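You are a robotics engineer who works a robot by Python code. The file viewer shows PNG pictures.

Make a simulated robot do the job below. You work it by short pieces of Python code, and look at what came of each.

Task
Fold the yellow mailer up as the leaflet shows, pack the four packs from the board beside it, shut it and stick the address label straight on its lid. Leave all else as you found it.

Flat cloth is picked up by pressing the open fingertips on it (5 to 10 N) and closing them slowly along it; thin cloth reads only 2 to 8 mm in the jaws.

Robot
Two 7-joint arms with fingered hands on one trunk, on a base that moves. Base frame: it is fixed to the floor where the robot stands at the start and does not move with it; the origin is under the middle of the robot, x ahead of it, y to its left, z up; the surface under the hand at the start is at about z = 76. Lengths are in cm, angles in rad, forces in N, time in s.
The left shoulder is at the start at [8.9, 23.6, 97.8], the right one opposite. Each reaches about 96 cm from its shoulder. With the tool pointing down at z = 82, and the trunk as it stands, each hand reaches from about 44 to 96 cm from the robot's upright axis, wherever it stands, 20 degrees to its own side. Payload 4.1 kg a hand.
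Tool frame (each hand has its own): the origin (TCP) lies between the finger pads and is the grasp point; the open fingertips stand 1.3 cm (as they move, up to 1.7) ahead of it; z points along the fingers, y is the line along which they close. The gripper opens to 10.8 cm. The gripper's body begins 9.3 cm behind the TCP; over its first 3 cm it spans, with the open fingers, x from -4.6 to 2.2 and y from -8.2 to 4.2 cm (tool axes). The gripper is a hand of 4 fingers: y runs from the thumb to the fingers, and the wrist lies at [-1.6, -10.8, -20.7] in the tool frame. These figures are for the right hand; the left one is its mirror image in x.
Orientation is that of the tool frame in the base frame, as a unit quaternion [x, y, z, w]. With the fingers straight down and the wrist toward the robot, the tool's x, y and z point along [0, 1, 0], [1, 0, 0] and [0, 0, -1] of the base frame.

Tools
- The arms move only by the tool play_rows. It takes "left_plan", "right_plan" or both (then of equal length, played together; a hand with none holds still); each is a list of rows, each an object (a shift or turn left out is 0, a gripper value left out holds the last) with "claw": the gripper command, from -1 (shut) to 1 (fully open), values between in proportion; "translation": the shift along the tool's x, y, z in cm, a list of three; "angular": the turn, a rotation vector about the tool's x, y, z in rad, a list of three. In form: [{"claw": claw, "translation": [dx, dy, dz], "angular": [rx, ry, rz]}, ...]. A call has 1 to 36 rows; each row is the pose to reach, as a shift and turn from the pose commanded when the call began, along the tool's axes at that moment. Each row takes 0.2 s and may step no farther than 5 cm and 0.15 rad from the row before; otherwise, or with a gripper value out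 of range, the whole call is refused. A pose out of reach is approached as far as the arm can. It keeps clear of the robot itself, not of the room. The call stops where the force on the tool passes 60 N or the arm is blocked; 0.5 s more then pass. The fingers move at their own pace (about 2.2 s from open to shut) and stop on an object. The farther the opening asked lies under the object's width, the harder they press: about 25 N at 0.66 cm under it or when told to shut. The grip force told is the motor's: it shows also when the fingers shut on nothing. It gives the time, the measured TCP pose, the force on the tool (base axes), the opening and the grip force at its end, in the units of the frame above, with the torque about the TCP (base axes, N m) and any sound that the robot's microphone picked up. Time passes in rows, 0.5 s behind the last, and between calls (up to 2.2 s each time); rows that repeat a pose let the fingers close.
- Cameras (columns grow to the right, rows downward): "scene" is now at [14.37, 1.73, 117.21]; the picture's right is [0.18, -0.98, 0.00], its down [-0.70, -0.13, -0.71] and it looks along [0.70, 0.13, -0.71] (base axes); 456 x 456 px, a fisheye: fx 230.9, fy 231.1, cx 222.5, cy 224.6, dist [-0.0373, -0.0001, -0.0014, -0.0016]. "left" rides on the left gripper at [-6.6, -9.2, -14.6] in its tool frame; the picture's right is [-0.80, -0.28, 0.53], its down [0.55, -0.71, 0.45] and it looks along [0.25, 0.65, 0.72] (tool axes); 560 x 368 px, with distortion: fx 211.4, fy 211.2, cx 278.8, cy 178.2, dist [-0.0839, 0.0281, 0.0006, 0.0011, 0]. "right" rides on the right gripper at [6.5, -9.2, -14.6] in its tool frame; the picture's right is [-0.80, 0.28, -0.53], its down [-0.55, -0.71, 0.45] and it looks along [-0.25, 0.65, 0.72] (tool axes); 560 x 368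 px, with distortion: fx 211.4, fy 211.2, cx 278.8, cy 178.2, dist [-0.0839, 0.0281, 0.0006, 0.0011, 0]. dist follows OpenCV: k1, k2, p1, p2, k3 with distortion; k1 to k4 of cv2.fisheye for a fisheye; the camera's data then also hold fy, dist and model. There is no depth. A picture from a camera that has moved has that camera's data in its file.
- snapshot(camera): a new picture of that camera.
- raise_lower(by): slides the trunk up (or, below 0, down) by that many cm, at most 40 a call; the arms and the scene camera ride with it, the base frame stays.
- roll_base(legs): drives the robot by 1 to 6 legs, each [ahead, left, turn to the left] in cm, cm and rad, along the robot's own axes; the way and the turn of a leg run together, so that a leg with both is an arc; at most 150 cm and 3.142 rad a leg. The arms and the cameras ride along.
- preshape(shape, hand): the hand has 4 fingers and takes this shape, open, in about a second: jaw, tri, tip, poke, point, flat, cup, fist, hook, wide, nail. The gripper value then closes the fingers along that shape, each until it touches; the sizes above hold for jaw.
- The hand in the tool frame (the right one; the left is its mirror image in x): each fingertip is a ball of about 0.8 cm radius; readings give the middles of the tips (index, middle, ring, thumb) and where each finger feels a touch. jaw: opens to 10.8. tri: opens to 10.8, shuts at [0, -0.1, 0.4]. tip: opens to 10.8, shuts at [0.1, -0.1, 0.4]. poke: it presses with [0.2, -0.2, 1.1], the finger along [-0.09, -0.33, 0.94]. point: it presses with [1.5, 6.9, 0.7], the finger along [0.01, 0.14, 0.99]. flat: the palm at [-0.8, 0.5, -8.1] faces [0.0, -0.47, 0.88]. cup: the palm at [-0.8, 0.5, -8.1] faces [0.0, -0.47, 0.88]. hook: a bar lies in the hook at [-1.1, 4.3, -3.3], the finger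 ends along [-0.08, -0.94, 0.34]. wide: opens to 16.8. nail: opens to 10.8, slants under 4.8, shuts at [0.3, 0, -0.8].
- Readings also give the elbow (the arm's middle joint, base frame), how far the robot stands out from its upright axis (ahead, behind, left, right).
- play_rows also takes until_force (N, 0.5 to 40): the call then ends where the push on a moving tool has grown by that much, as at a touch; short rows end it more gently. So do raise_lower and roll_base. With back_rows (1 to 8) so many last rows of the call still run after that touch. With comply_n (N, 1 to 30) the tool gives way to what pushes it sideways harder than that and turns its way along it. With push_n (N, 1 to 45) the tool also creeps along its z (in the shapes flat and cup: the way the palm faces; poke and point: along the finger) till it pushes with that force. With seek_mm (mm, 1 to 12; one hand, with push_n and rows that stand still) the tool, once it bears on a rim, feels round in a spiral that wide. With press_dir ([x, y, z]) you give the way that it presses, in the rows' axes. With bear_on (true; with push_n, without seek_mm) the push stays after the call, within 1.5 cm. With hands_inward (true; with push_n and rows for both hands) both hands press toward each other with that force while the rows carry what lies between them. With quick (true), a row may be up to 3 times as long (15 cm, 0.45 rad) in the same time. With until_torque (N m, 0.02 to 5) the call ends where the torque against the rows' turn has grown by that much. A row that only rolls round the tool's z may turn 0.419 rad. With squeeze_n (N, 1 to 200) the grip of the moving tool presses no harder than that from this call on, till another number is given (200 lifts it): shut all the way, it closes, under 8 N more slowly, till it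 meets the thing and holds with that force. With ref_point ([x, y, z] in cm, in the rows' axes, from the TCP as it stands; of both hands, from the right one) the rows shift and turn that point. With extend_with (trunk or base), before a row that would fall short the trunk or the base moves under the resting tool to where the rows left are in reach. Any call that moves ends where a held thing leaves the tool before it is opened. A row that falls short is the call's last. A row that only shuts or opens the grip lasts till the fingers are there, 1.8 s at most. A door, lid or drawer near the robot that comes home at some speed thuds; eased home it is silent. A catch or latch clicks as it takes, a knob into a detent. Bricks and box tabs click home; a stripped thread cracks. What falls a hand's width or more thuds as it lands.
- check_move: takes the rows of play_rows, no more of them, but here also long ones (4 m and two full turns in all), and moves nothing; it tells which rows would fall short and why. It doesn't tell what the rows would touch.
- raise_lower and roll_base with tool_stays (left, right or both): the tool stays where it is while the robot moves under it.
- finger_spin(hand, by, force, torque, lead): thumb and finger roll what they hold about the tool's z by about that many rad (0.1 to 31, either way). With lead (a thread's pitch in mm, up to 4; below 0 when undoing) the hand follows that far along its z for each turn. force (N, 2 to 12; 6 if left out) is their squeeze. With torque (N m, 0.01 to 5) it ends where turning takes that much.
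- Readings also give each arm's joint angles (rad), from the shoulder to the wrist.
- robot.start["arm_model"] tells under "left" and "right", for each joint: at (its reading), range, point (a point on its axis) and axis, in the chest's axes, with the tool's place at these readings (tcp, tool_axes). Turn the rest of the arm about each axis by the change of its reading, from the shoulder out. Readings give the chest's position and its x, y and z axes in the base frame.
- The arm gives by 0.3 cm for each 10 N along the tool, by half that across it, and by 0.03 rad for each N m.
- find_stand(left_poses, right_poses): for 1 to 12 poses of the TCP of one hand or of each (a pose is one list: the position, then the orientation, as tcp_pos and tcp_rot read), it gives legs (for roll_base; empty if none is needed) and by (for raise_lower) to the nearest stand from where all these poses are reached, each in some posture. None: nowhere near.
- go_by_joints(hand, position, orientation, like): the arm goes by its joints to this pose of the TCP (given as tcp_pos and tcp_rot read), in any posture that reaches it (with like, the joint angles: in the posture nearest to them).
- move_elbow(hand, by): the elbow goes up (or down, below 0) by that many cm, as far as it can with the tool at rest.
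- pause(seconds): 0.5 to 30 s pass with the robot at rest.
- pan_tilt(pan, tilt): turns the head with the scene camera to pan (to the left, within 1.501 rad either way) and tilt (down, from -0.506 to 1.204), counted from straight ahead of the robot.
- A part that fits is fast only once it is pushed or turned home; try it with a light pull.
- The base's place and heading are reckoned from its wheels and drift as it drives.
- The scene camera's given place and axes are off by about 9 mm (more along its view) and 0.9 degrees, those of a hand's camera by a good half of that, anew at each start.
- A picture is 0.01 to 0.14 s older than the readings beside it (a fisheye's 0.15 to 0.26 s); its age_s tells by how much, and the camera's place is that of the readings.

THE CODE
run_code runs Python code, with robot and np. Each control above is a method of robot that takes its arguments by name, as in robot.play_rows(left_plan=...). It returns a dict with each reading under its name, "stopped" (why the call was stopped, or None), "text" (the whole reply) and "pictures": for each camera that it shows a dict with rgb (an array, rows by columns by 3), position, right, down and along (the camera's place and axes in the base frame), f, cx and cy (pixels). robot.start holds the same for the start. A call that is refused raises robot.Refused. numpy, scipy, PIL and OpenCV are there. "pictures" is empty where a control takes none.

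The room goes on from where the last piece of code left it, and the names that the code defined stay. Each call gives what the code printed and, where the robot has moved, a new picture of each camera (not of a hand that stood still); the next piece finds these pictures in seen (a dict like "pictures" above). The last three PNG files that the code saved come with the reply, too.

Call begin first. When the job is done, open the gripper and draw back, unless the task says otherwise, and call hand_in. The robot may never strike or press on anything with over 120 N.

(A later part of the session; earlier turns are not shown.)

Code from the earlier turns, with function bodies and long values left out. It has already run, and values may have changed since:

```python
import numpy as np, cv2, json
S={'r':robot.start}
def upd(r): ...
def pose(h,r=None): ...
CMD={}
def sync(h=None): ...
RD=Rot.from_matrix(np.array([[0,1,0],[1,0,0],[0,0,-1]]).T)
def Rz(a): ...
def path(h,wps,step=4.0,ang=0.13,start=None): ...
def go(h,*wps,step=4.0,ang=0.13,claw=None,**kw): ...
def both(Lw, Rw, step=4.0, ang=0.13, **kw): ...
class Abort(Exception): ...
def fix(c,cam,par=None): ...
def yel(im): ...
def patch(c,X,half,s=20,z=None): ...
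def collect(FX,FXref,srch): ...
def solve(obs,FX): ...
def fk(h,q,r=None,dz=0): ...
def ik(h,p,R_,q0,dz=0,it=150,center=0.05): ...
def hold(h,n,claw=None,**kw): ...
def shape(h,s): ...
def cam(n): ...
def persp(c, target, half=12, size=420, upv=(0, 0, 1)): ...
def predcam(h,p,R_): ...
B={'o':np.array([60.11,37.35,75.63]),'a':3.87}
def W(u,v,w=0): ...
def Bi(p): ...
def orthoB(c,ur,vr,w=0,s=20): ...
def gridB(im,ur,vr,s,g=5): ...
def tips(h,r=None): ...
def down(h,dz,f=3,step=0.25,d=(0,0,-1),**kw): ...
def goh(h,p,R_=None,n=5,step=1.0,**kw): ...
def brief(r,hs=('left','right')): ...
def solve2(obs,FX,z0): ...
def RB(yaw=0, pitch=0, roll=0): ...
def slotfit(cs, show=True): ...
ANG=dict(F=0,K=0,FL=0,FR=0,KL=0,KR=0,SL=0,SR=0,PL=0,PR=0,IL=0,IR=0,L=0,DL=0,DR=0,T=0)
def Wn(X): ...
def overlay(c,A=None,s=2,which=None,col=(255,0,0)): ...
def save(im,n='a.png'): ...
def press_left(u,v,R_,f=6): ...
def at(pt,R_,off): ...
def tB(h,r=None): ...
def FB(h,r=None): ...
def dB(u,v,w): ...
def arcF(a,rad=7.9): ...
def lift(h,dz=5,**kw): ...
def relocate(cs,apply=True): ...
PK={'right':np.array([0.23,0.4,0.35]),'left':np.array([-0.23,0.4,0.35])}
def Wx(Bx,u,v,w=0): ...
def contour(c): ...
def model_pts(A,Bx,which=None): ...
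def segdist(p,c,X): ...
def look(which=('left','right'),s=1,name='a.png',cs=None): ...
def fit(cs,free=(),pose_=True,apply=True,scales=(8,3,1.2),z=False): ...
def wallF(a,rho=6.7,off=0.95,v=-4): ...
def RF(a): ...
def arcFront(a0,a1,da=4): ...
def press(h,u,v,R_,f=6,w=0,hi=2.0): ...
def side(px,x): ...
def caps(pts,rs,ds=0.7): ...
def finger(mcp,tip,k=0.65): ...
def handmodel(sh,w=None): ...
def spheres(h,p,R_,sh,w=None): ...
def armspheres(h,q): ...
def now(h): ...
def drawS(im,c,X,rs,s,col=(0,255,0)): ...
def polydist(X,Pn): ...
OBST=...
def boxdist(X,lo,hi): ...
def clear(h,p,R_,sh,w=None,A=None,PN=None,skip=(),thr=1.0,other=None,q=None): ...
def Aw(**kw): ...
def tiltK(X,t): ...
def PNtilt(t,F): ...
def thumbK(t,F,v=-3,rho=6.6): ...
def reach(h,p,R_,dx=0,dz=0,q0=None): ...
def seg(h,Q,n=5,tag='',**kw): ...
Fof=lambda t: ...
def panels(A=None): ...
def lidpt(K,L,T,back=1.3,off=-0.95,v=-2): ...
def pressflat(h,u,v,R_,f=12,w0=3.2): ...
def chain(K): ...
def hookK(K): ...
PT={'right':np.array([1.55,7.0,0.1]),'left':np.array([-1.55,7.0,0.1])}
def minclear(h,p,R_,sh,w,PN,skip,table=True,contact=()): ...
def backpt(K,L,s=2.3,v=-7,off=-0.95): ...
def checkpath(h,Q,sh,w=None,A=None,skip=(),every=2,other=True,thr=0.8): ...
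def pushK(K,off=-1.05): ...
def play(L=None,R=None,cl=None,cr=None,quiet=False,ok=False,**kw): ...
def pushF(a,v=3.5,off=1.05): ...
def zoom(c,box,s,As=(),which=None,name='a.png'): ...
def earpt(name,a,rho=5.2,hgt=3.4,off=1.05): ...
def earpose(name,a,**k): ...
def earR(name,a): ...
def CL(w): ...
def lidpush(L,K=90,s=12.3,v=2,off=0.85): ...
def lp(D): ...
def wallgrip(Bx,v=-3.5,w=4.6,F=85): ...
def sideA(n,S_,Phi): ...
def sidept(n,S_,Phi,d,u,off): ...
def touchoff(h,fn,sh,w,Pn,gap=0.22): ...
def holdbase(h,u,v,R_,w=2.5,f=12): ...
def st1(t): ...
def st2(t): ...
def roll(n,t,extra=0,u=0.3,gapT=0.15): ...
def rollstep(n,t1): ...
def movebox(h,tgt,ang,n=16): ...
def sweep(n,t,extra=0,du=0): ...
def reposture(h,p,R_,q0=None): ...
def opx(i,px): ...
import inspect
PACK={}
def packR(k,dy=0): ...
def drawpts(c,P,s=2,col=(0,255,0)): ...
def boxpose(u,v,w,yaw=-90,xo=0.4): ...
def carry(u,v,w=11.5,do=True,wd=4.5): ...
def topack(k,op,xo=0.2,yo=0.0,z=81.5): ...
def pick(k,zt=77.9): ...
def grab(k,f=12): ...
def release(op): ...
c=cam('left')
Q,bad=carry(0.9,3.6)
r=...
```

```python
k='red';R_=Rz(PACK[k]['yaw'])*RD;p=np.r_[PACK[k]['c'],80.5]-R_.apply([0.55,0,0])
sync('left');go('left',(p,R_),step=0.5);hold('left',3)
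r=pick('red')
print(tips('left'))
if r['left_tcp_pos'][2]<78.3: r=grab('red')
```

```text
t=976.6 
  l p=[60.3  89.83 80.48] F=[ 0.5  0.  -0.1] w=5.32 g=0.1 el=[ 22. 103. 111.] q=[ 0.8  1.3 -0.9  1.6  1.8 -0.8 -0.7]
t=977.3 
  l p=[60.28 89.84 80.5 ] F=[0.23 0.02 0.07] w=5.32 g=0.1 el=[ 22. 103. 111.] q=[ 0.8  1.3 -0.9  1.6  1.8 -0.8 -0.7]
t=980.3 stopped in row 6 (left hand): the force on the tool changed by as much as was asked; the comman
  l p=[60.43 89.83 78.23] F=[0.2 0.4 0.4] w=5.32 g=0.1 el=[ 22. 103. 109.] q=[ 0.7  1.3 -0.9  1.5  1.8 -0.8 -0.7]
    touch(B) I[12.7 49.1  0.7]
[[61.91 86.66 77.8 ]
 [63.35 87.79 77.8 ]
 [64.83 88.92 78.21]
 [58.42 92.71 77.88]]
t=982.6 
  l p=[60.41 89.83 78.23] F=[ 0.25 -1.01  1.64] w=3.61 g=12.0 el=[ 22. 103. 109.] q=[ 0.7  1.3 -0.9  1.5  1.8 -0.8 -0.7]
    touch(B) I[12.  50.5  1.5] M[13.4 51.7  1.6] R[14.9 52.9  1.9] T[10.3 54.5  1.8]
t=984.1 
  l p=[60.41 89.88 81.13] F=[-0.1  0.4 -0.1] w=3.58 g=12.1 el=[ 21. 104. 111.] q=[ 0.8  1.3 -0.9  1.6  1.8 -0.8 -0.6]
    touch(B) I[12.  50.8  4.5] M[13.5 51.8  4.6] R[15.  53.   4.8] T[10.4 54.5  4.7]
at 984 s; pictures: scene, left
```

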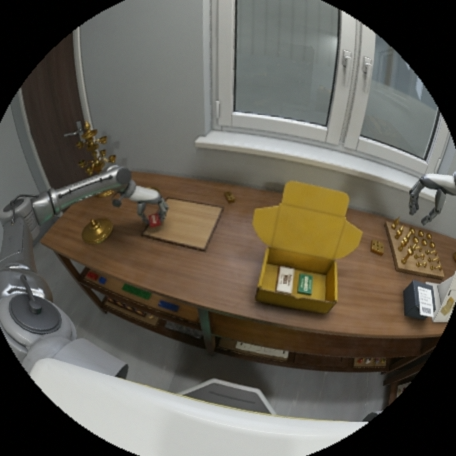

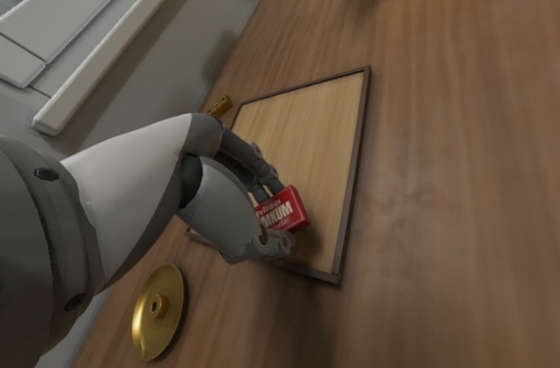

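```python
Q,bad=carry(1.5,-3.35)
r=play(L=Q,quiet=True)
r=go('left',boxpose(1.5,-3.35,10,xo=0.55),boxpose(1.5,-3.35,4.2,xo=0.55),step=0.5,until_force=4)
if not r['stopped']:
    r=down('left',1.8,2.8,0.15)
print(Bi(pose('left')[0]))
```

```text
row 0 [60. 90. 84.] {'board': '1.9 tip'} 
checked 23 rows; q [ 1.2  0.5 -1.2  1.9  1.3 -1.  -0. ] elbow [ 41.  77. 106.]
t=993.9 
  l p=[50.45 33.8  80.42] F=[-0.2  0.1 -1.5] w=3.49 g=11.7 el=[ 40.  77. 102.] q=[ 1.1  0.5 -1.2  1.8  1.2 -0.9 -0.1]
    touch(B) I[ 0.1 -5.1  3.8] M[ 2.  -5.1  3.9] R[ 3.8 -5.3  4. ] T[ 1.2 -1.1  3.9]
t=996.8 stopped in row 12 (left hand): the force on the tool changed by as much as was asked; the comma
  l p=[50.31 33.67 78.67] F=[0.2 0.5 0.5] w=3.53 g=11.6 el=[ 39.  77. 102.] q=[ 1.1  0.5 -1.3  1.8  1.2 -0.9 -0.1]
    touch(B) I[ 0.  -5.2  2.1] M[ 1.8 -5.2  2.1] R[ 3.6 -5.3  2.5] T[ 1.1 -1.2  2.1]
[ 0.85 -3.35  2.52]
at 997 s; pictures: scene, left
```

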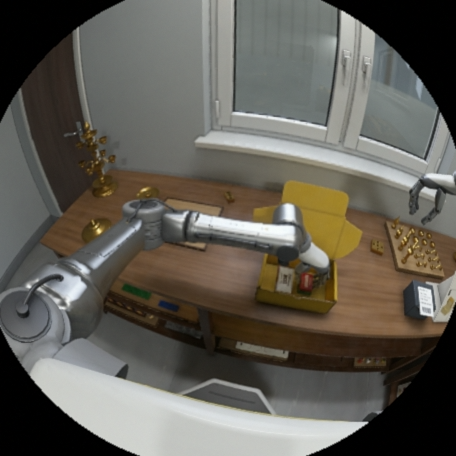

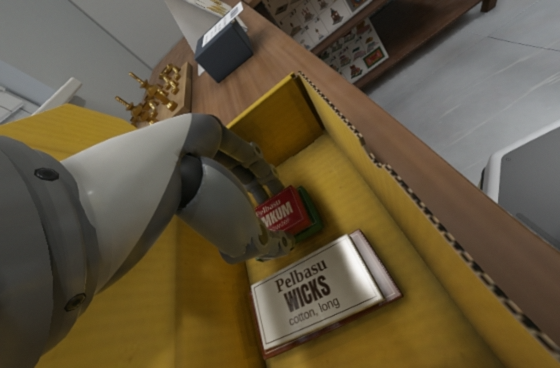

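```python
release(4.5)
```

```text
t=998.5 
  l p=[50.3  33.65 78.64] F=[-0.03  0.21  0.52] w=4.50 g=0.0 el=[ 39.  77. 102.] q=[ 1.1  0.5 -1.3  1.8  1.2 -0.9 -0.1]
at 1001 s; pictures: scene, left, b.png
```

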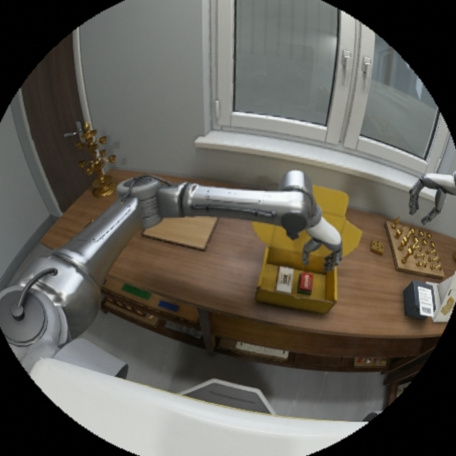

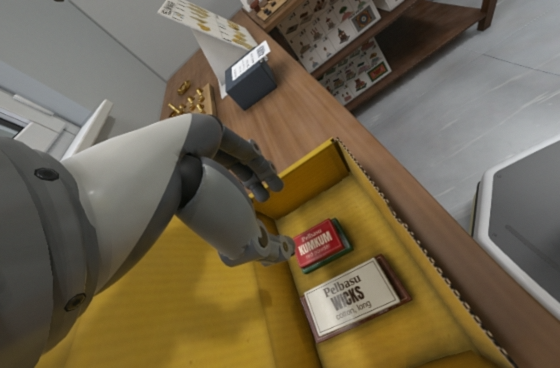

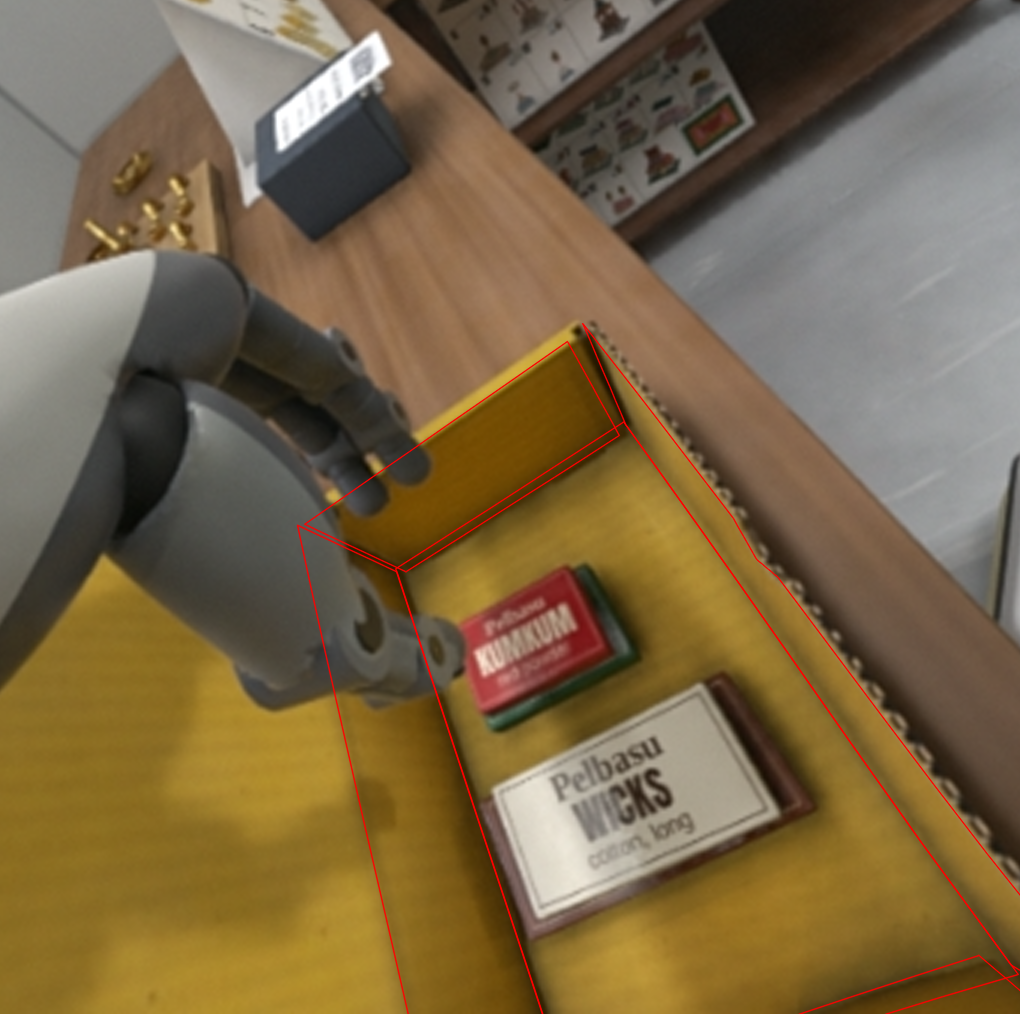

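```python
Q=path('left',[(W(-3,6,18),RB(-80)),(W(-8,26,26),RB(-55,15))],step=3,ang=0.1)
checkpath('left',Q,'jaw',4.5)
play(L=Q,quiet=True)
r=upd(robot.roll_base(legs=[[-4.0,-8.8,0.005]]));sync();brief(r)
print(r['robot x, y, heading'])
r=upd(robot.pan_tilt(pan=0.0,tilt=0.7))
for sh in ['point','poke']:
    Sx,tag=handmodel(sh,None)
    for t in sorted(set(tag)):
        m=tag==t;X=Sx[m]
        print(sh,t,len(X),'x',(X[:,0]-X[:,3]).min().round(1),(X[:,0]+X[:,3]).max().round(1),'y',(X[:,1]-X[:,3]).min().round(1),(X[:,1]+X[:,3]).max().round(1),'z',(X[:,2]-X[:,3]).min().round(1),(X[:,2]+X[:,3]).max().round(1))
print(PT,PK)
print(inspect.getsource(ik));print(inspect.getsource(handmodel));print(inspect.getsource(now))
```

```text
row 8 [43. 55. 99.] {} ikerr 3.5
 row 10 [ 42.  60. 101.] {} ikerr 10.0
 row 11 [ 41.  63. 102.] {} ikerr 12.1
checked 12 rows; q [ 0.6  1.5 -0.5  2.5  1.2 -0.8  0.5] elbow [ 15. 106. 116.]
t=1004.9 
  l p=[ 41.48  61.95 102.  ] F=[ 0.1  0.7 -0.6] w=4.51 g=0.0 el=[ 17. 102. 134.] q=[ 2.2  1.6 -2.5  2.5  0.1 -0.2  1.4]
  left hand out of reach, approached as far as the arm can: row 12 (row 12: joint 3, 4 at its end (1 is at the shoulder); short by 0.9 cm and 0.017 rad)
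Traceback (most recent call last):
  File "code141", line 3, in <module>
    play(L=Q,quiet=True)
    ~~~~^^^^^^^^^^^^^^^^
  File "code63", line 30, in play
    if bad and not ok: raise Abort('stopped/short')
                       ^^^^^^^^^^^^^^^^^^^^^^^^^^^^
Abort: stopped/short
at 1005 s; pictures: scene, left
```

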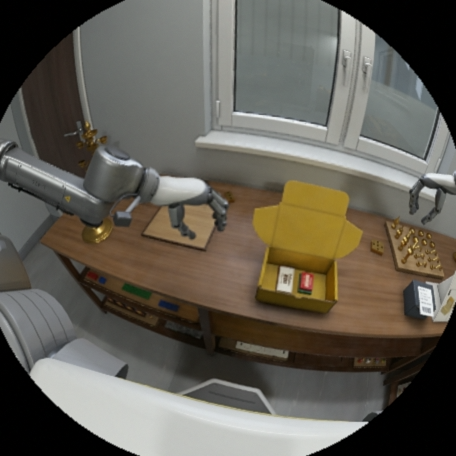

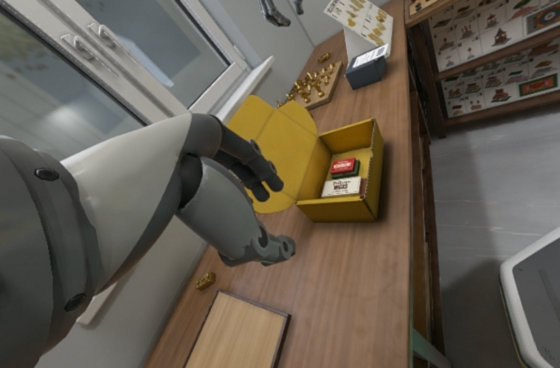

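```python
r=upd(robot.roll_base(legs=[[-5.0,-8.8,0.005]],tool_stays='left'));sync();brief(r)
print(r['robot x, y, heading'])
r=upd(robot.pan_tilt(pan=0.0,tilt=0.7))
for sh in ['point','poke']:
    Sx,tag=handmodel(sh,None)
    for t in sorted(set(tag)):
        m=tag==t;X=Sx[m]
        print(sh,t,len(X),'x',(X[:,0]-X[:,3]).min().round(1),(X[:,0]+X[:,3]).max().round(1),'y',(X[:,1]-X[:,3]).min().round(1),(X[:,1]+X[:,3]).max().round(1),'z',(X[:,2]-X[:,3]).min().round(1),(X[:,2]+X[:,3]).max().round(1))
print(PT,PK)
```

```text
t=1007.6 
  l p=[ 41.39  62.37 101.93] F=[0.1 1.2 0. ] w=4.51 g=0.1 el=[  8.  94. 134.] q=[ 2.3  1.7 -2.5  2.4  1.9 -0.2 -0.2]
  r p=[ 49.15   1.81 109.84] F=[-0.1  0.  -0.6] w=2.46 g=0.1 el=[ 12. -22. 122.] q=[ 1.   1.6 -0.6  2.   1.8 -1.2  0.1]
[-9.3, 37.56, -0.001]
point cam 16 x 0.0 9.7 y -12.0 -7.5 z -18.0 -13.2
point fing 47 x -4.6 2.4 y -1.9 8.1 z -9.4 -0.2
point palm 36 x -4.6 2.2 y -8.3 3.8 z -16.6 -7.1
point thumb 17 x -1.3 2.5 y -4.6 3.4 z -11.3 -1.7
point tip 6 x -3.6 2.4 y -2.0 7.9 z -6.9 0.9
point ttip 2 x 0.3 2.0 y 2.2 4.4 z -3.7 -2.0
point wrist 8 x -5.9 2.7 y -16.5 -3.9 z -26.8 -12.5
poke cam 16 x 0.0 9.7 y -12.0 -7.5 z -18.0 -13.2
poke fing 51 x -4.6 2.4 y -1.4 4.8 z -9.4 0.6
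poke palm 36 x -4.6 2.2 y -8.3 3.8 z -16.6 -7.1
poke thumb 18 x -1.3 2.5 y -5.9 -0.0 z -11.3 -1.3
poke tip 6 x -3.6 1.1 y -1.5 1.8 z -6.7 1.2
poke ttip 2 x -0.2 1.5 y -1.3 0.8 z -4.8 -2.8
poke wrist 8 x -5.9 2.7 y -16.5 -3.9 z -26.8 -12.5
{'right': array([1.55, 7.  , 0.1 ]), 'left': array([-1.55,  7.  ,  0.1 ])} {'right': array([0.23, 0.4 , 0.35]), 'left': array([-0.23,  0.4 ,  0.35])}
at 1009 s; pictures: scene, right, left
```

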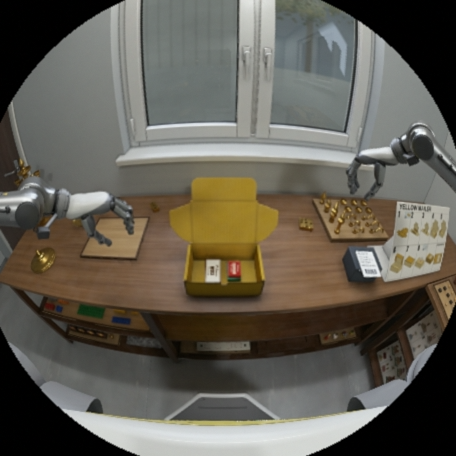

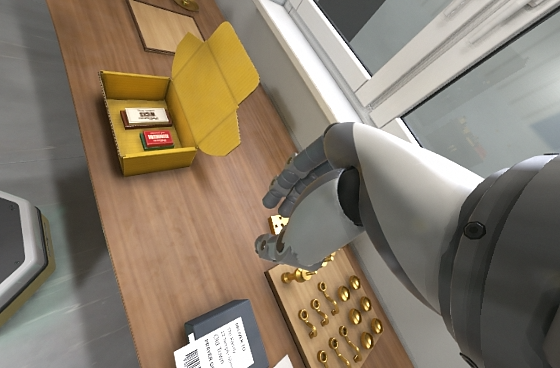

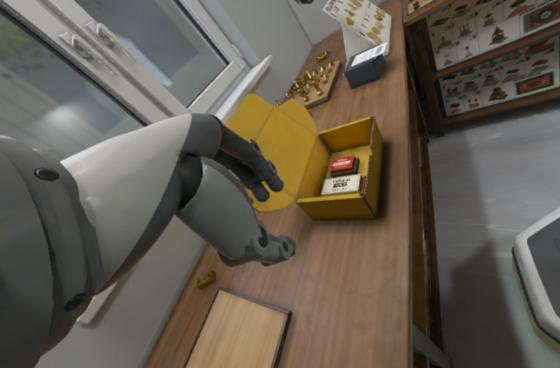

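```python
reposture('left',np.array([50,64,100.]),Rz(-50)*RD)
go('right',([50,10,100.],Rz(50)*RD),quiet=True)
cs=[cam('left'),cam('right'),cam('scene')]
fit(cs[:2],free=('L','T','DL','DR','F','K'))
look(cs=cs[:2],s=2)
```

```text
like [ 1.   1.4 -0.8  2.1  1.6 -1.   0.1] 0.0 [ 18.  95. 116.]
t=1011.9 
  l p=[ 50.08  64.22 100.12] F=[-1.   0.   0.2] w=4.51 g=0.0 el=[ 17.  95. 116.] q=[ 1.   1.4 -0.8  2.1  1.6 -1.1  0.1]
fit [49.55 37.23 76.15] -0.23 {'L': -23.1, 'T': -1.2, 'DL': 1.7, 'DR': 0.3, 'F': 85.2, 'K': 90.3} inl 0.76
at 1013 s; pictures: scene, right, left
```

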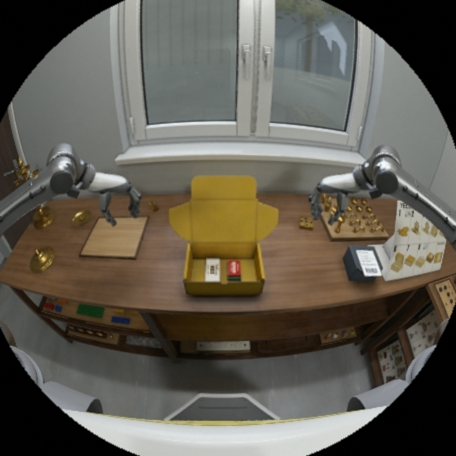

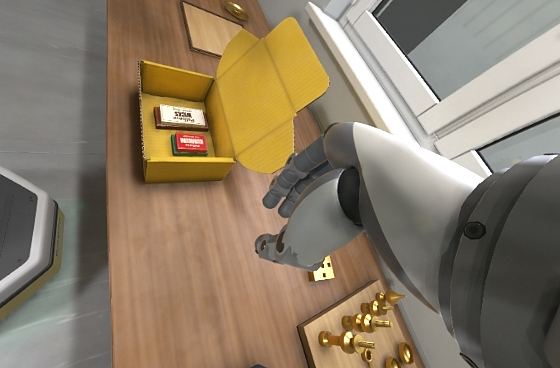

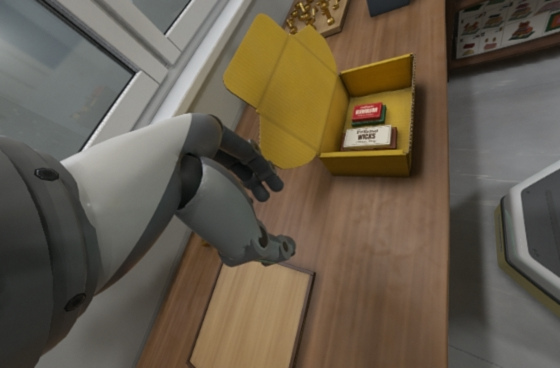

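```python
a=zoom(cs[0],(200,0,440,200),3,As=[ANG],name=None);b=zoom(cs[1],(110,0,350,200),3,As=[ANG],name=None)
save(np.hstack([a,b]),'a.png')
def lidframe(A=None):
    A=A or ANG;k=np.radians(A['K']);a=np.radians(A['K']+A['L'])
    Hh=np.array([7.15+7.75*np.cos(k),0,7.75*np.sin(k)]);es=np.array([np.cos(a),0,np.sin(a)]);n=np.array([-np.sin(a),0,np.cos(a)])
    return Hh,es,n
def flappt(sd,s,d,phi,off=0.9,A=None):
    Hh,es,n=lidframe(A);f=np.radians(phi);v=np.array([0,sd,0.])
    return Wn((Hh+s*es+v*(10.2+d*np.cos(f))+n*d*np.sin(f)+off*(v*np.sin(f)-n*np.cos(f)))[None])[0]
res=[]
h='left';q0=S['r']['left_joint angles']
for yaw in (-120,-90,-60,-30,0):
  for pitch in (10,25,40,55):
    for roll in (-30,0,30):
        R_=RB(yaw,pitch,roll);worst=9;bad=''
        for phi in (0,30,60,97):
            p=at(flappt(1,8.5,4.8,phi),R_,PT[h])
            c=clear(h,p,R_,'point',A=Aw(DL=phi),skip=('tip',),thr=3)
            for k,v in c.items():
                dd=float(v.split()[0])
                if dd<worst: worst=dd;bad=(phi,k,v)
        if worst>0.05:
            q,e,el=reach(h,p,R_)
            res.append((worst,yaw,pitch,roll,bad,q,e,el))
for x in sorted(res,key=lambda x:-x[0]): print(x)
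```

```text
(0.3, -120, 55, -30, (97, 'DL', '0.3 fing'), array([ 1.2,  0.3,  0.4,  0.2,  1.6, -2. , -1.3]), np.float64(24.7), array([ 37.,  65., 106.]))
(0.3, -90, 40, -30, (0, 'DL', '0.3 fing'), array([ 1.2,  0.4,  0.1,  0.4,  1.7, -2. , -1.3]), np.float64(3.9), array([ 36.,  67., 105.]))
(0.3, -90, 55, -30, (0, 'DL', '0.3 fing'), array([ 1.2,  0.3,  0.3,  0.1,  1.6, -2. , -1.5]), np.float64(6.4), array([ 36.,  67., 106.]))
(0.2, -120, 55, 0, (0, 'DL', '0.2 fing'), array([ 1.2,  0.3,  0.3,  0.3,  1.6, -2. , -1.7]), np.float64(9.6), array([ 36.,  66., 105.]))
(0.2, -90, 25, -30, (0, 'DL', '0.2 fing'), array([ 1.1,  0.6, -0.6,  0.7,  2.1, -1.8, -1.1]), np.float64(0.0), array([ 35.,  73., 105.]))
(0.1, -120, 40, -30, (97, 'DL', '0.1 fing'), array([ 1.1,  0.3,  0.1,  0.6,  1.6, -2. , -1.2]), np.float64(20.5), array([ 36.,  65., 103.]))
(0.1, -60, 10, -30, (0, 'DL', '0.1 fing'), array([ 0.8,  0.9, -0.5,  1.6,  1.9, -1.3, -0.3]), np.float64(0.0), array([ 26.,  85., 101.]))
at 1013 s; pictures: a.png
```

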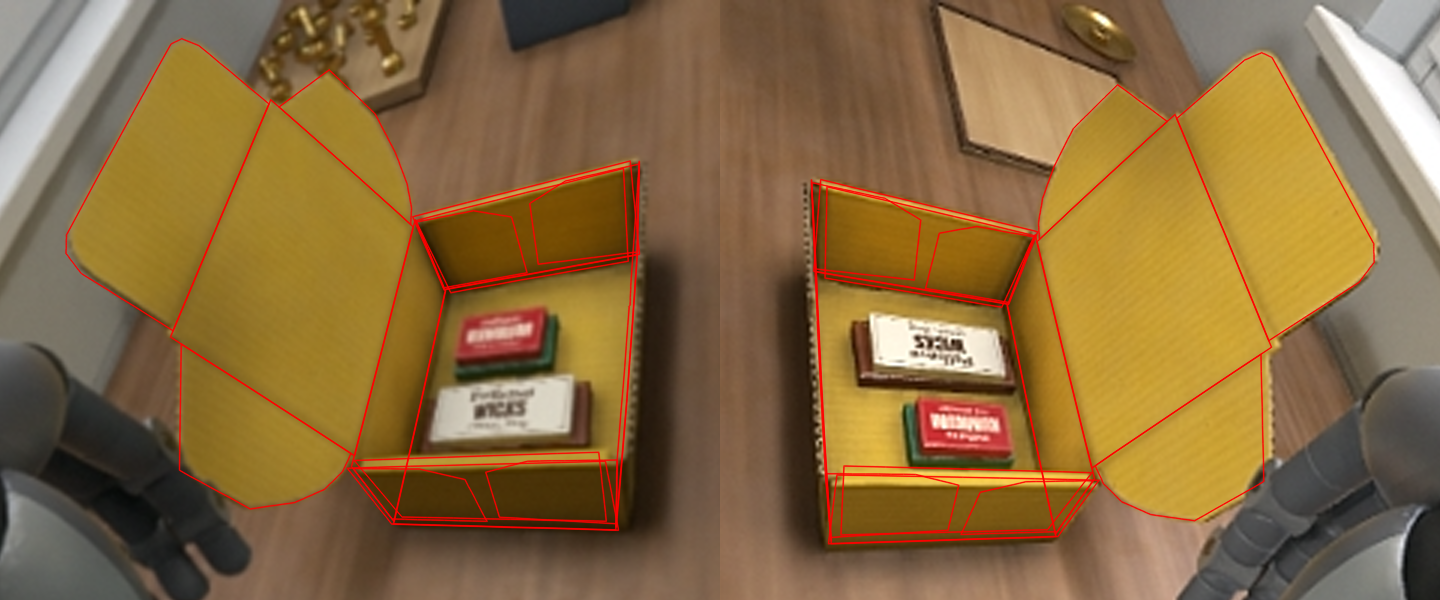

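```python
def clear2(h,p,R_,sh,tip,A,ex=2.3,w=None):
    X,rs,tag=spheres(h,p,R_,sh,w);rs=np.where(tag=='wrist',np.minimum(rs,3.5),rs)
    tp=np.array(p)+R_.apply(tip);m=np.linalg.norm(X-tp,axis=1)>ex
    Xb=Rz(B['a']).inv().apply(X-B['o']);best=(9,'','')
    for k,Pn in panels(A).items():
        d=(polydist(Xb,Pn)-rs)[m];i=d.argmin()
        if d[i]<best[0]: best=(round(float(d[i]),1),k,str(tag[m][i]))
    for k,(lo,hi) in OBST.items():
        if k=='board': lo,hi=(55,68,75),(80,95,77.3)
        d=(boxdist(X,lo,hi)-rs)[m];i=d.argmin()
        if d[i]<best[0]: best=(round(float(d[i]),1),k,str(tag[m][i]))
    return best
for phi in (0,45,97):
    res=[]
    for yaw in (-90,-70,-50,-30):
      for pitch in (0,15,30):
        for roll in (-35,-20,0):
            R_=RB(yaw,pitch,roll)
            p=at(flappt(1,8.8,4.8,phi),R_,PT[h])
            c=clear2(h,p,R_,'point',PT[h],Aw(DL=phi))
            if c[0]>0.05:
                q,e,el=reach(h,p,R_)
                if e<0.3: res.append((c,yaw,pitch,roll,q,el))
    print('phi',phi)
    for x in sorted(res,key=lambda x:-x[0][0])[:9]: print(x)
print('hold')
for yaw in (30,60,90):
  for pitch in (0,15):
    for (u,v) in ((-4.3,-2),(-3.8,-4)):
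        R_=RB(yaw,pitch,0);p=at(W(u,v,0.9),R_,PK['right'])
        print(yaw,pitch,u,v,clear('right',p,R_,'poke',thr=1.5,skip=('tip',)),reach('right',p,R_))
```

```text
phi 0
((0.5, 'DL', 'fing'), -70, 0, -35, array([ 1.2,  0.7, -0.8,  0.8,  2. , -1.7, -0.6]), array([ 34.,  76., 109.]))
((0.4, 'DL', 'fing'), -70, 15, -35, array([ 1.1,  0.6, -0.5,  0.8,  2. , -1.7, -0.8]), array([ 33.,  76., 105.]))
((0.3, 'DL', 'fing'), -70, 30, -35, array([ 1.1,  0.5, -0.3,  0.6,  2. , -1.8, -1. ]), array([ 34.,  73., 103.]))
((0.3, 'DL', 'fing'), -50, 0, -35, array([ 0.9,  0.9, -0.6,  1.4,  1.9, -1.4, -0.2]), array([ 28.,  84., 104.]))
((0.1, 'DL', 'fing'), -50, 15, -35, array([ 0.7,  0.8, -0.3,  1.4,  1.9, -1.3, -0.3]), array([25., 83., 98.]))
phi 45
((1.1, 'DL', 'fing'), -70, 30, -35, array([ 0.9,  0.6, -0.3,  1. ,  2.1, -1.6, -0.8]), array([29., 79., 99.]))
((1.0, 'DL', 'fing'), -50, 30, -35, array([ 0.5,  0.7, -0.1,  1.5,  1.9, -1.3, -0.5]), array([20., 82., 91.]))
((0.9, 'DL', 'fing'), -70, 15, -35, array([ 1. ,  0.7, -0.5,  1.1,  2.1, -1.6, -0.6]), array([ 30.,  81., 103.]))
((0.9, 'DL', 'fing'), -50, 15, -35, array([ 0.7,  0.8, -0.3,  1.6,  1.9, -1.3, -0.2]), array([22., 86., 97.]))
((0.8, 'DL', 'fing'), -50, 0, -35, array([ 0.9,  0.9, -0.6,  1.6,  1.9, -1.3, -0.1]), array([ 26.,  87., 104.]))
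((0.8, 'DL', 'fing'), -30, 0, -35, array([ 0.7,  1.1, -0.6,  1.9,  1.6, -1. ,  0.4]), array([ 21.,  91., 105.]))
((0.7, 'DL', 'fing'), -90, 30, -20, array([ 1.1,  0.6, -0.5,  0.7,  2.1, -1.8, -1.2]), array([ 34.,  75., 105.]))
((0.7, 'DL', 'fing'), -70, 30, -20, array([ 0.7,  0.7, -0.2,  1.4,  2. , -1.4, -0.8]), array([25., 82., 96.]))
((0.7, 'DL', 'fing'), -30, 15, -35, array([ 0.5,  1. , -0.5,  2. ,  1.6, -0.8,  0.3]), array([17., 91., 99.]))
phi 97
((1.7, 'DL', 'fing'), -30, 30, -35, array([ 0.5,  1.1, -0.7,  2.1,  1.5, -0.4,  0.2]), array([15., 92., 99.]))
((1.6, 'DL', 'fing'), -50, 30, -35, array([ 0.5,  0.7, -0.2,  1.7,  1.8, -1.2, -0.4]), array([19., 82., 90.]))
((1.4, 'DL', 'fing'), -50, 30, -20, array([ 0.5,  0.8, -0.3,  1.9,  1.6, -0.9, -0.3]), array([17., 86., 93.]))
((1.4, 'DL', 'fing'), -30, 15, -35, array([ 0.7,  1.1, -0.8,  2.1,  1.5, -0.6,  0.5]), array([ 18.,  93., 104.]))
((1.4, 'DL', 'fing'), -30, 30, -20, array([ 0.4,  1. , -0.7,  2.2,  0.7, -0.5,  0.7]), array([14., 91., 97.]))
((1.3, 'DL', 'fing'), -70, 30, -20, array([ 0.7,  0.7, -0.3,  1.5,  1.9, -1.3, -0.7]), array([24., 82., 95.]))
((1.2, 'DL', 'fing'), -70, 30, -35, array([ 0.8,  0.6, -0.3,  1.2,  2.1, -1.6, -0.7]), array([28., 79., 97.]))
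((1.2, 'DL', 'fing'), -70, 30, 0, array([ 0.6,  0.8, -0.3,  1.9,  1.7, -1. , -0.6]), array([19., 86., 94.]))
((1.2, 'DL', 'fing'), -50, 15, -35, array([ 0.7,  0.8, -0.4,  1.7,  1.8, -1.2, -0.1]), array([22., 86., 97.]))
hold
30 0 -4.3 -2 {'base': '0.6 fing', 'F': '-1.2 thumb', 'table': '0.8 fing'} (array([ 0.8,  0.7, -1.3,  2.1,  0.4, -1.3,  1.1]), np.float64(0.0), array([27., -5., 95.]))
30 0 -3.8 -4 {'base': '0.6 fing', 'F': '-1.5 thumb', 'table': '0.8 fing'} (array([ 0.8,  0.7, -1.2,  2.1,  0.4, -1.2,  1.1]), np.float64(0.0), array([26., -6., 96.]))
30 15 -4.3 -2 {'base': '0.9 fing', 'F': '-0.9 thumb', 'table': '1.1 fing'} (array([ 0.5,  0.6, -1.1,  2.1,  0. , -1.1,  1. ]), np.float64(0.0), array([19., -5., 87.]))
30 15 -3.8 -4 {'base': '0.9 fing', 'F': '-1.0 thumb', 'table': '1.1 fing'} (array([ 0.5,  0.7, -1.1,  2.1,  0.1, -1.1,  0.9]), np.float64(0.0), array([18., -6., 88.]))
60 0 -4.3 -2 {'base': '0.6 fing', 'F': '-0.9 thumb', 'table': '0.8 fing'} (array([ 0.8,  0.7, -1.1,  2.1,  0.8, -1. ,  0.4]), np.float64(0.0), array([27., -6., 97.]))
60 0 -3.8 -4 {'base': '0.6 fing', 'F': '-0.4 thumb', 'IR': '1.3 thumb', 'table': '0.8 fing'} (array([ 0.8,  0.8, -1.1,  2.1,  0.8, -1. ,  0.4]), np.float64(0.0), array([26., -8., 97.]))
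60 15 -4.3 -2 {'base': '0.9 fing', 'F': '-1.7 thumb', 'table': '1.1 fing'} (array([ 0.6,  0.8, -1. ,  2.1,  0.6, -0.8,  0.3]), np.float64(0.0), array([21., -9., 92.]))
60 15 -3.8 -4 {'base': '0.9 fing', 'F': '-1.2 thumb', 'FR': '0.2 thumb', 'SR': '0.4 thumb', 'IR': '-0.2 thumb', 'table': '1.1 fing'} (array([ 0.6,  0.8, -1. ,  2.1,  0.7, -0.7,  0.3]), np.float64(0.0), array([ 20., -10.,  93.]))
90 0 -4.3 -2 {'base': '0.6 fing', 'F': '1.4 thumb', 'table': '0.8 fing'} (array([ 0.9,  0.7, -1.1,  1.9,  1.3, -1. , -0.3]), np.float64(0.0), array([29., -5., 99.]))
90 0 -3.8 -4 {'base': '0.6 fing', 'FR': '0.7 thumb', 'SR': '0.9 thumb', 'IR': '0.4 thumb', 'table': '0.8 fing'} (array([ 0.9,  0.8, -1.1,  1.9,  1.4, -1. , -0.4]), np.float64(0.0), array([ 28.,  -6., 100.]))
90 15 -4.3 -2 {'base': '0.9 fing', 'F': '1.2 thumb', 'FR': '1.2 thumb', 'SR': '1.4 thumb', 'IR': '0.8 thumb', 'table': '1.1 fing'} (array([ 0.8,  0.8, -1. ,  1.9,  1.5, -0.9, -0.6]), np.float64(0.0), array([25., -8., 96.]))
90 15 -3.8 -4 {'base': '0.9 fing', 'FR': '-0.8 thumb', 'SR': '-0.6 thumb', 'IR': '-1.2 thumb', 'table': '1.1 fing'} (array([ 0.7,  0.8, -0.9,  1.9,  1.5, -0.9, -0.6]), np.float64(0.0), array([24., -8., 96.]))
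at 1013 s; pictures: none, as the robot has not moved
```

```python
shape('right','poke');shape('left','point');sync()
RH=RB(90,0,0);ph=at(W(-4.3,-2,0.9),RH,PK['right'])
RL=RB(-62,12,-35)
for phi in (0,45,97):
    print(clear('left',at(flappt(1,8.8,4.8,phi),RL,PT['left']),RL,'point',A=Aw(DL=phi),other=(ph,RH,'poke',None),thr=0))
Q=path('right',[(W(-5,-12,17),RB(75)),(ph+[0,0,11],RH),(ph+[0,0,2],RH)],step=2.5,ang=0.1)
if checkpath('right',Q,'poke',skip=('tip',))==0:
    play(R=Q,quiet=True)
    r=press('right',-4.3,-2,RH,f=22)
    brief(r,['right'])
```

```text
{}
{}
{}
checked 17 rows; q [ 0.9  0.7 -1.1  2.   1.4 -1.  -0.3] elbow [ 29.  -5. 100.]
press right [-4.15 -2.35  1.02] [-1.24  1.21 18.58]
t=1025.0 
  r p=[45.62 35.06 77.3 ] F=[-1.24  1.21 18.58] w=0.00 g=0.0 el=[28. -5. 99.] q=[ 0.9  0.7 -1.1  1.9  1.3 -1.  -0.3]
    touch(B) I[-4.5 -2.   0. ]
  right_still pressing with: 22
at 1025 s; pictures: scene, right, left
```

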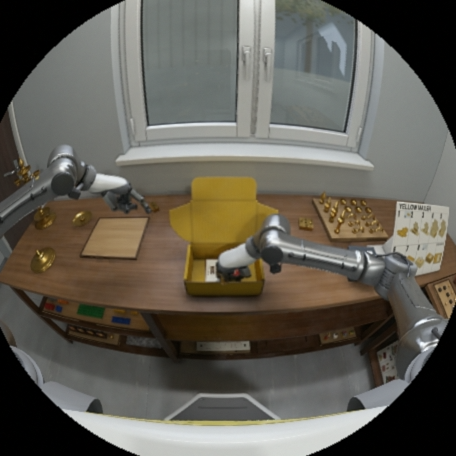

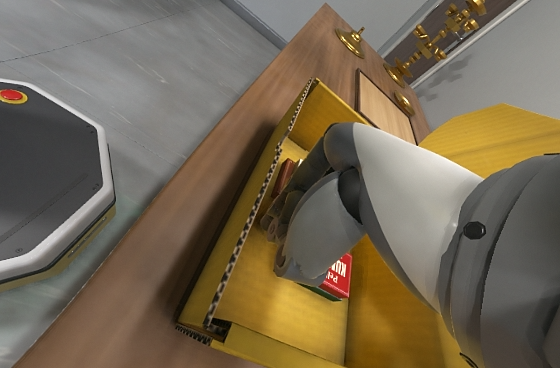

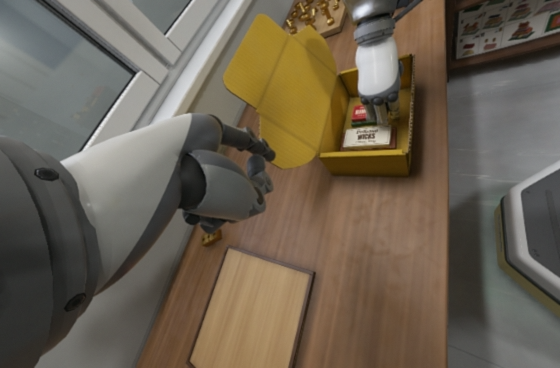

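```python
h='left'
def FP(sd,s,d,phi,R_,off=0.9,A=None):
    hh='left' if sd>0 else 'right'
    return (at(flappt(sd,s,d,phi,off,A),R_,PT[hh]),R_)
Q=path(h,[FP(1,10,13,0,RL,3.0),FP(1,8,4.8,0,RL,2.2)],step=2.5,ang=0.1)
if checkpath(h,Q,'point',thr=0.6)==0:
    play(L=Q,quiet=True)
    seg(h,[CMD[h]],4,'free')
    for a,b in ((-10,10),(15,30),(35,50)):
        seg(h,path(h,[FP(1,8,4.8,f,RL) for f in range(a,b+1,5)],step=0.6),4,'phi %d'%b)
    cs=[cam('left'),cam('scene')]
    save(np.hstack([zoom(cs[0],(130,40,400,310),2,As=[ANG],name=None),zoom(cs[1],(135,140,315,320),3,As=[ANG],name=None)]),'a.png')
```

```text
checked 12 rows; q [ 1.   0.7 -0.6  1.   2.  -1.5 -0.6] elbow [ 31.  79. 104.]
free F [-0. -0. -0.]  | other F [-2.4 -2.7 21.5]  
phi 10 F [ 0.2 -0.1 -0.1]  | other F [-3.2 -4.9 22.4]  
phi 30 F [ 1.3  0.4 -1.1] I[ 8.1 14.9 15.8] | other F [-3.5 -5.5 22.8]  
phi 50 F [ 1.7  1.3 -0.4] I[ 6.9 14.  16.4] | other F [-3.1 -5.2 22.7]
at 1036 s; pictures: scene, left, a.png
```

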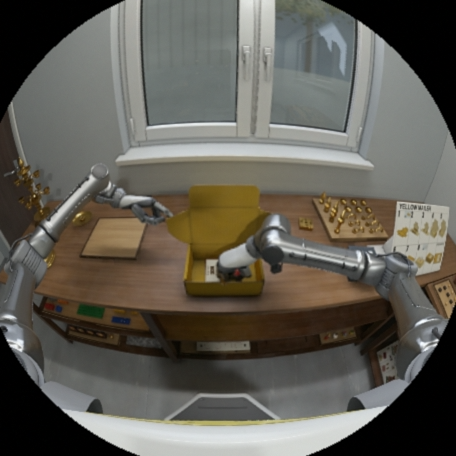

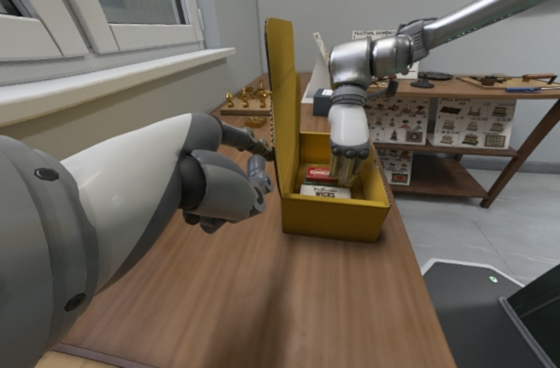

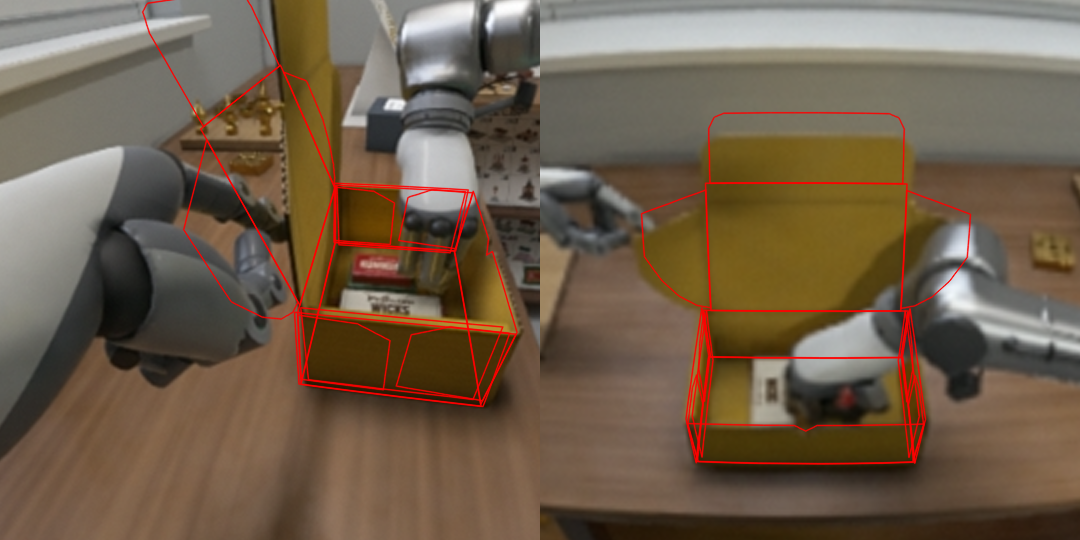

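```python
ANG['L']=0;ANG['DL']=12
cs=[cam('left'),cam('scene')]
fit(cs,free=('L','DL','T'),pose_=False)
save(np.hstack([zoom(cs[0],(200,0,420,260),3,As=[ANG],name=None),zoom(cs[1],(150,170,280,300),6,As=[ANG],name=None)]),'a.png')
print(Bi(tips('left')[0]),S['r'].get('left_touch'))
```

```text
fit [49.55 37.23 76.15] -0.23 {'L': -2.2, 'DL': 15.8, 'T': 0.2} inl 0.68
[ 7.46 14.04 16.45] [[-1.98, 6.7, 0.3], None, None, None]
at 1036 s; pictures: a.png
```

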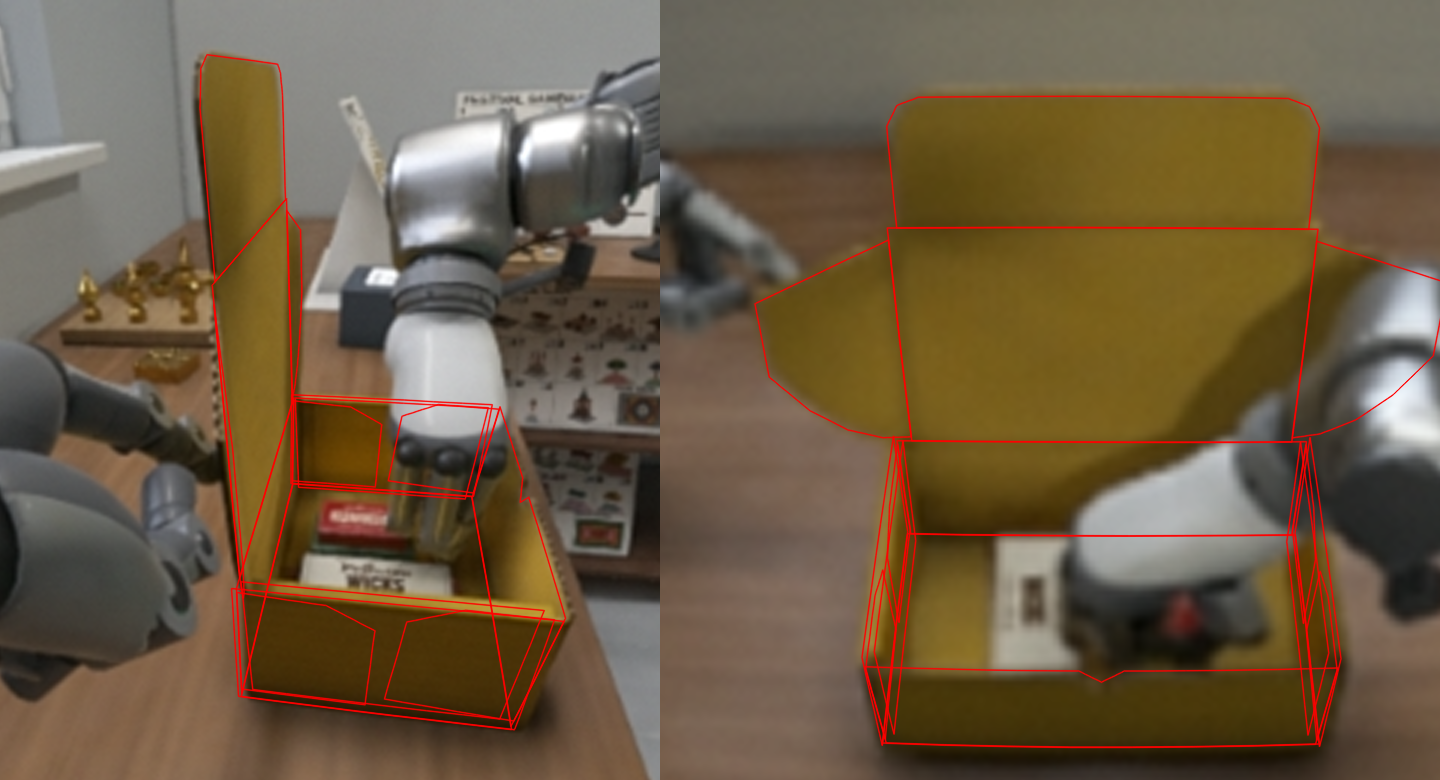

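```python
def LA(phi): return Aw(L=float(np.interp(phi,[0,35,97],[-12,-9,-18])))
Q=path(h,[FP(1,7.5,4.8,0,RL,1.2,Aw(L=-20)),FP(1,7,5.9,0,RL,1.0,Aw(L=-20))],step=0.6)
seg(h,Q,2,'back')
for a,b in ((5,30),(35,55)):
    seg(h,path(h,[FP(1,7,5.9,f,RL,0.8,LA(f)) for f in range(a,b+1,5)],step=0.6),4,'phi %d'%b)
ANG['L']=-9;ANG['DL']=50
cs=[cam('left'),cam('scene')]
fit(cs,free=('L','DL'),pose_=False)
save(np.hstack([zoom(cs[0],(200,0,420,260),3,As=[ANG],name=None),zoom(cs[1],(150,170,280,300),6,As=[ANG],name=None)]),'a.png')
```

```text
back F [0.  0.1 0.1]  | other F [-2.7 -3.  22.2]  
phi 30 F [ 1.7  1.2 -1. ] I[ 5.5 15.5 14.8] | other F [-0.6  6.2 20.8]  
phi 55 F [ 1.5  2.2 -0.8] I[ 4.  13.7 15.6] | other F [ 0.4  3.5 22.3]  
fit [49.55 37.23 76.15] -0.23 {'L': 3.1, 'DL': 42.9} inl 0.51
at 1044 s; pictures: scene, right, left, a.png
```

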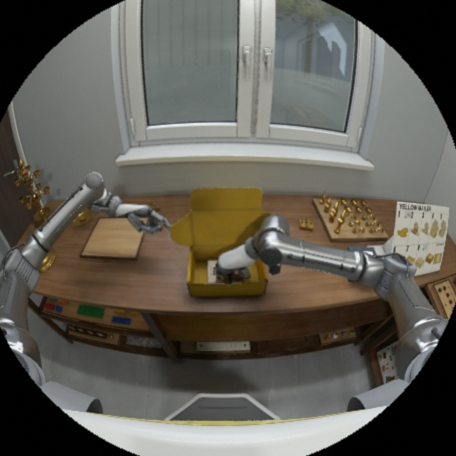

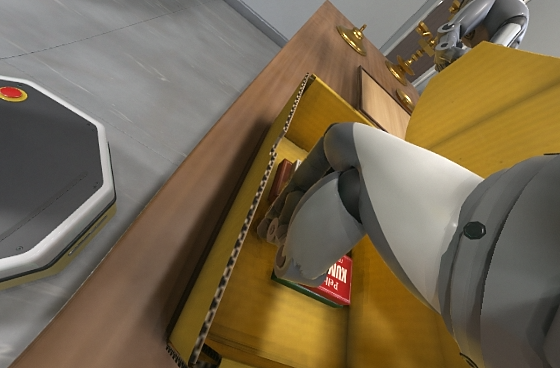

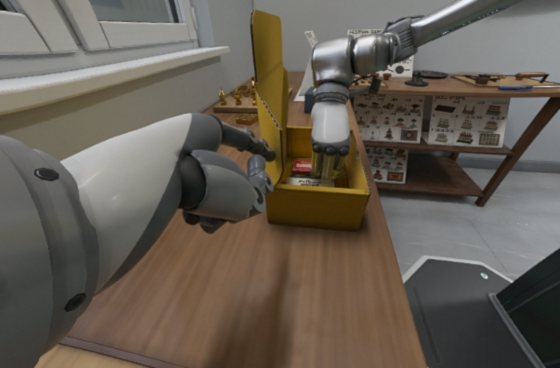

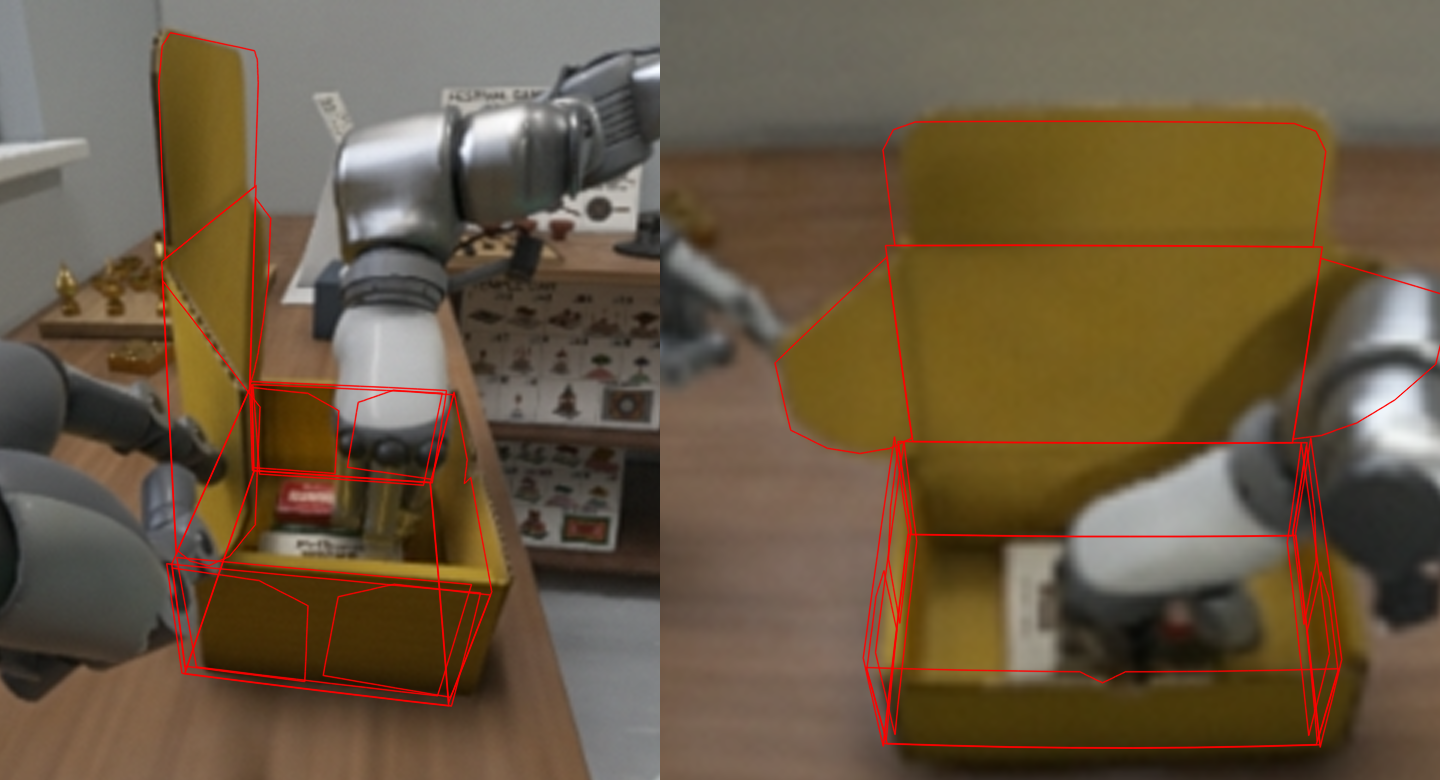

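```python
print(S['r']['right_tcp_pos'],Bi(tips('right')[0]),S['r']['chest position'],S['r']['robot x, y, heading'])
cs=[cam('left'),cam('scene'),cam('right')]
fit(cs,free=('L','DL'))
save(np.hstack([zoom(cs[0],(200,0,420,260),3,As=[ANG],name=None),zoom(cs[1],(150,170,280,300),6,As=[ANG],name=None)]),'a.png')
print(Bi(tips('left')[0]),Bi(tips('right')[0]))
```

```text
[45.74, 35.11, 77.03] [-4.34 -3.3   1.11] [-8.9, 37.43, 115.06] [-9.29, 37.57, -0.001]
fit [48.88 36.39 76.15] 1.74 {'L': -0.7, 'DL': 32.6} inl 0.58
[ 5.53 15.26 15.54] [-3.75 -2.33  1.11]
at 1044 s; pictures: a.png
```

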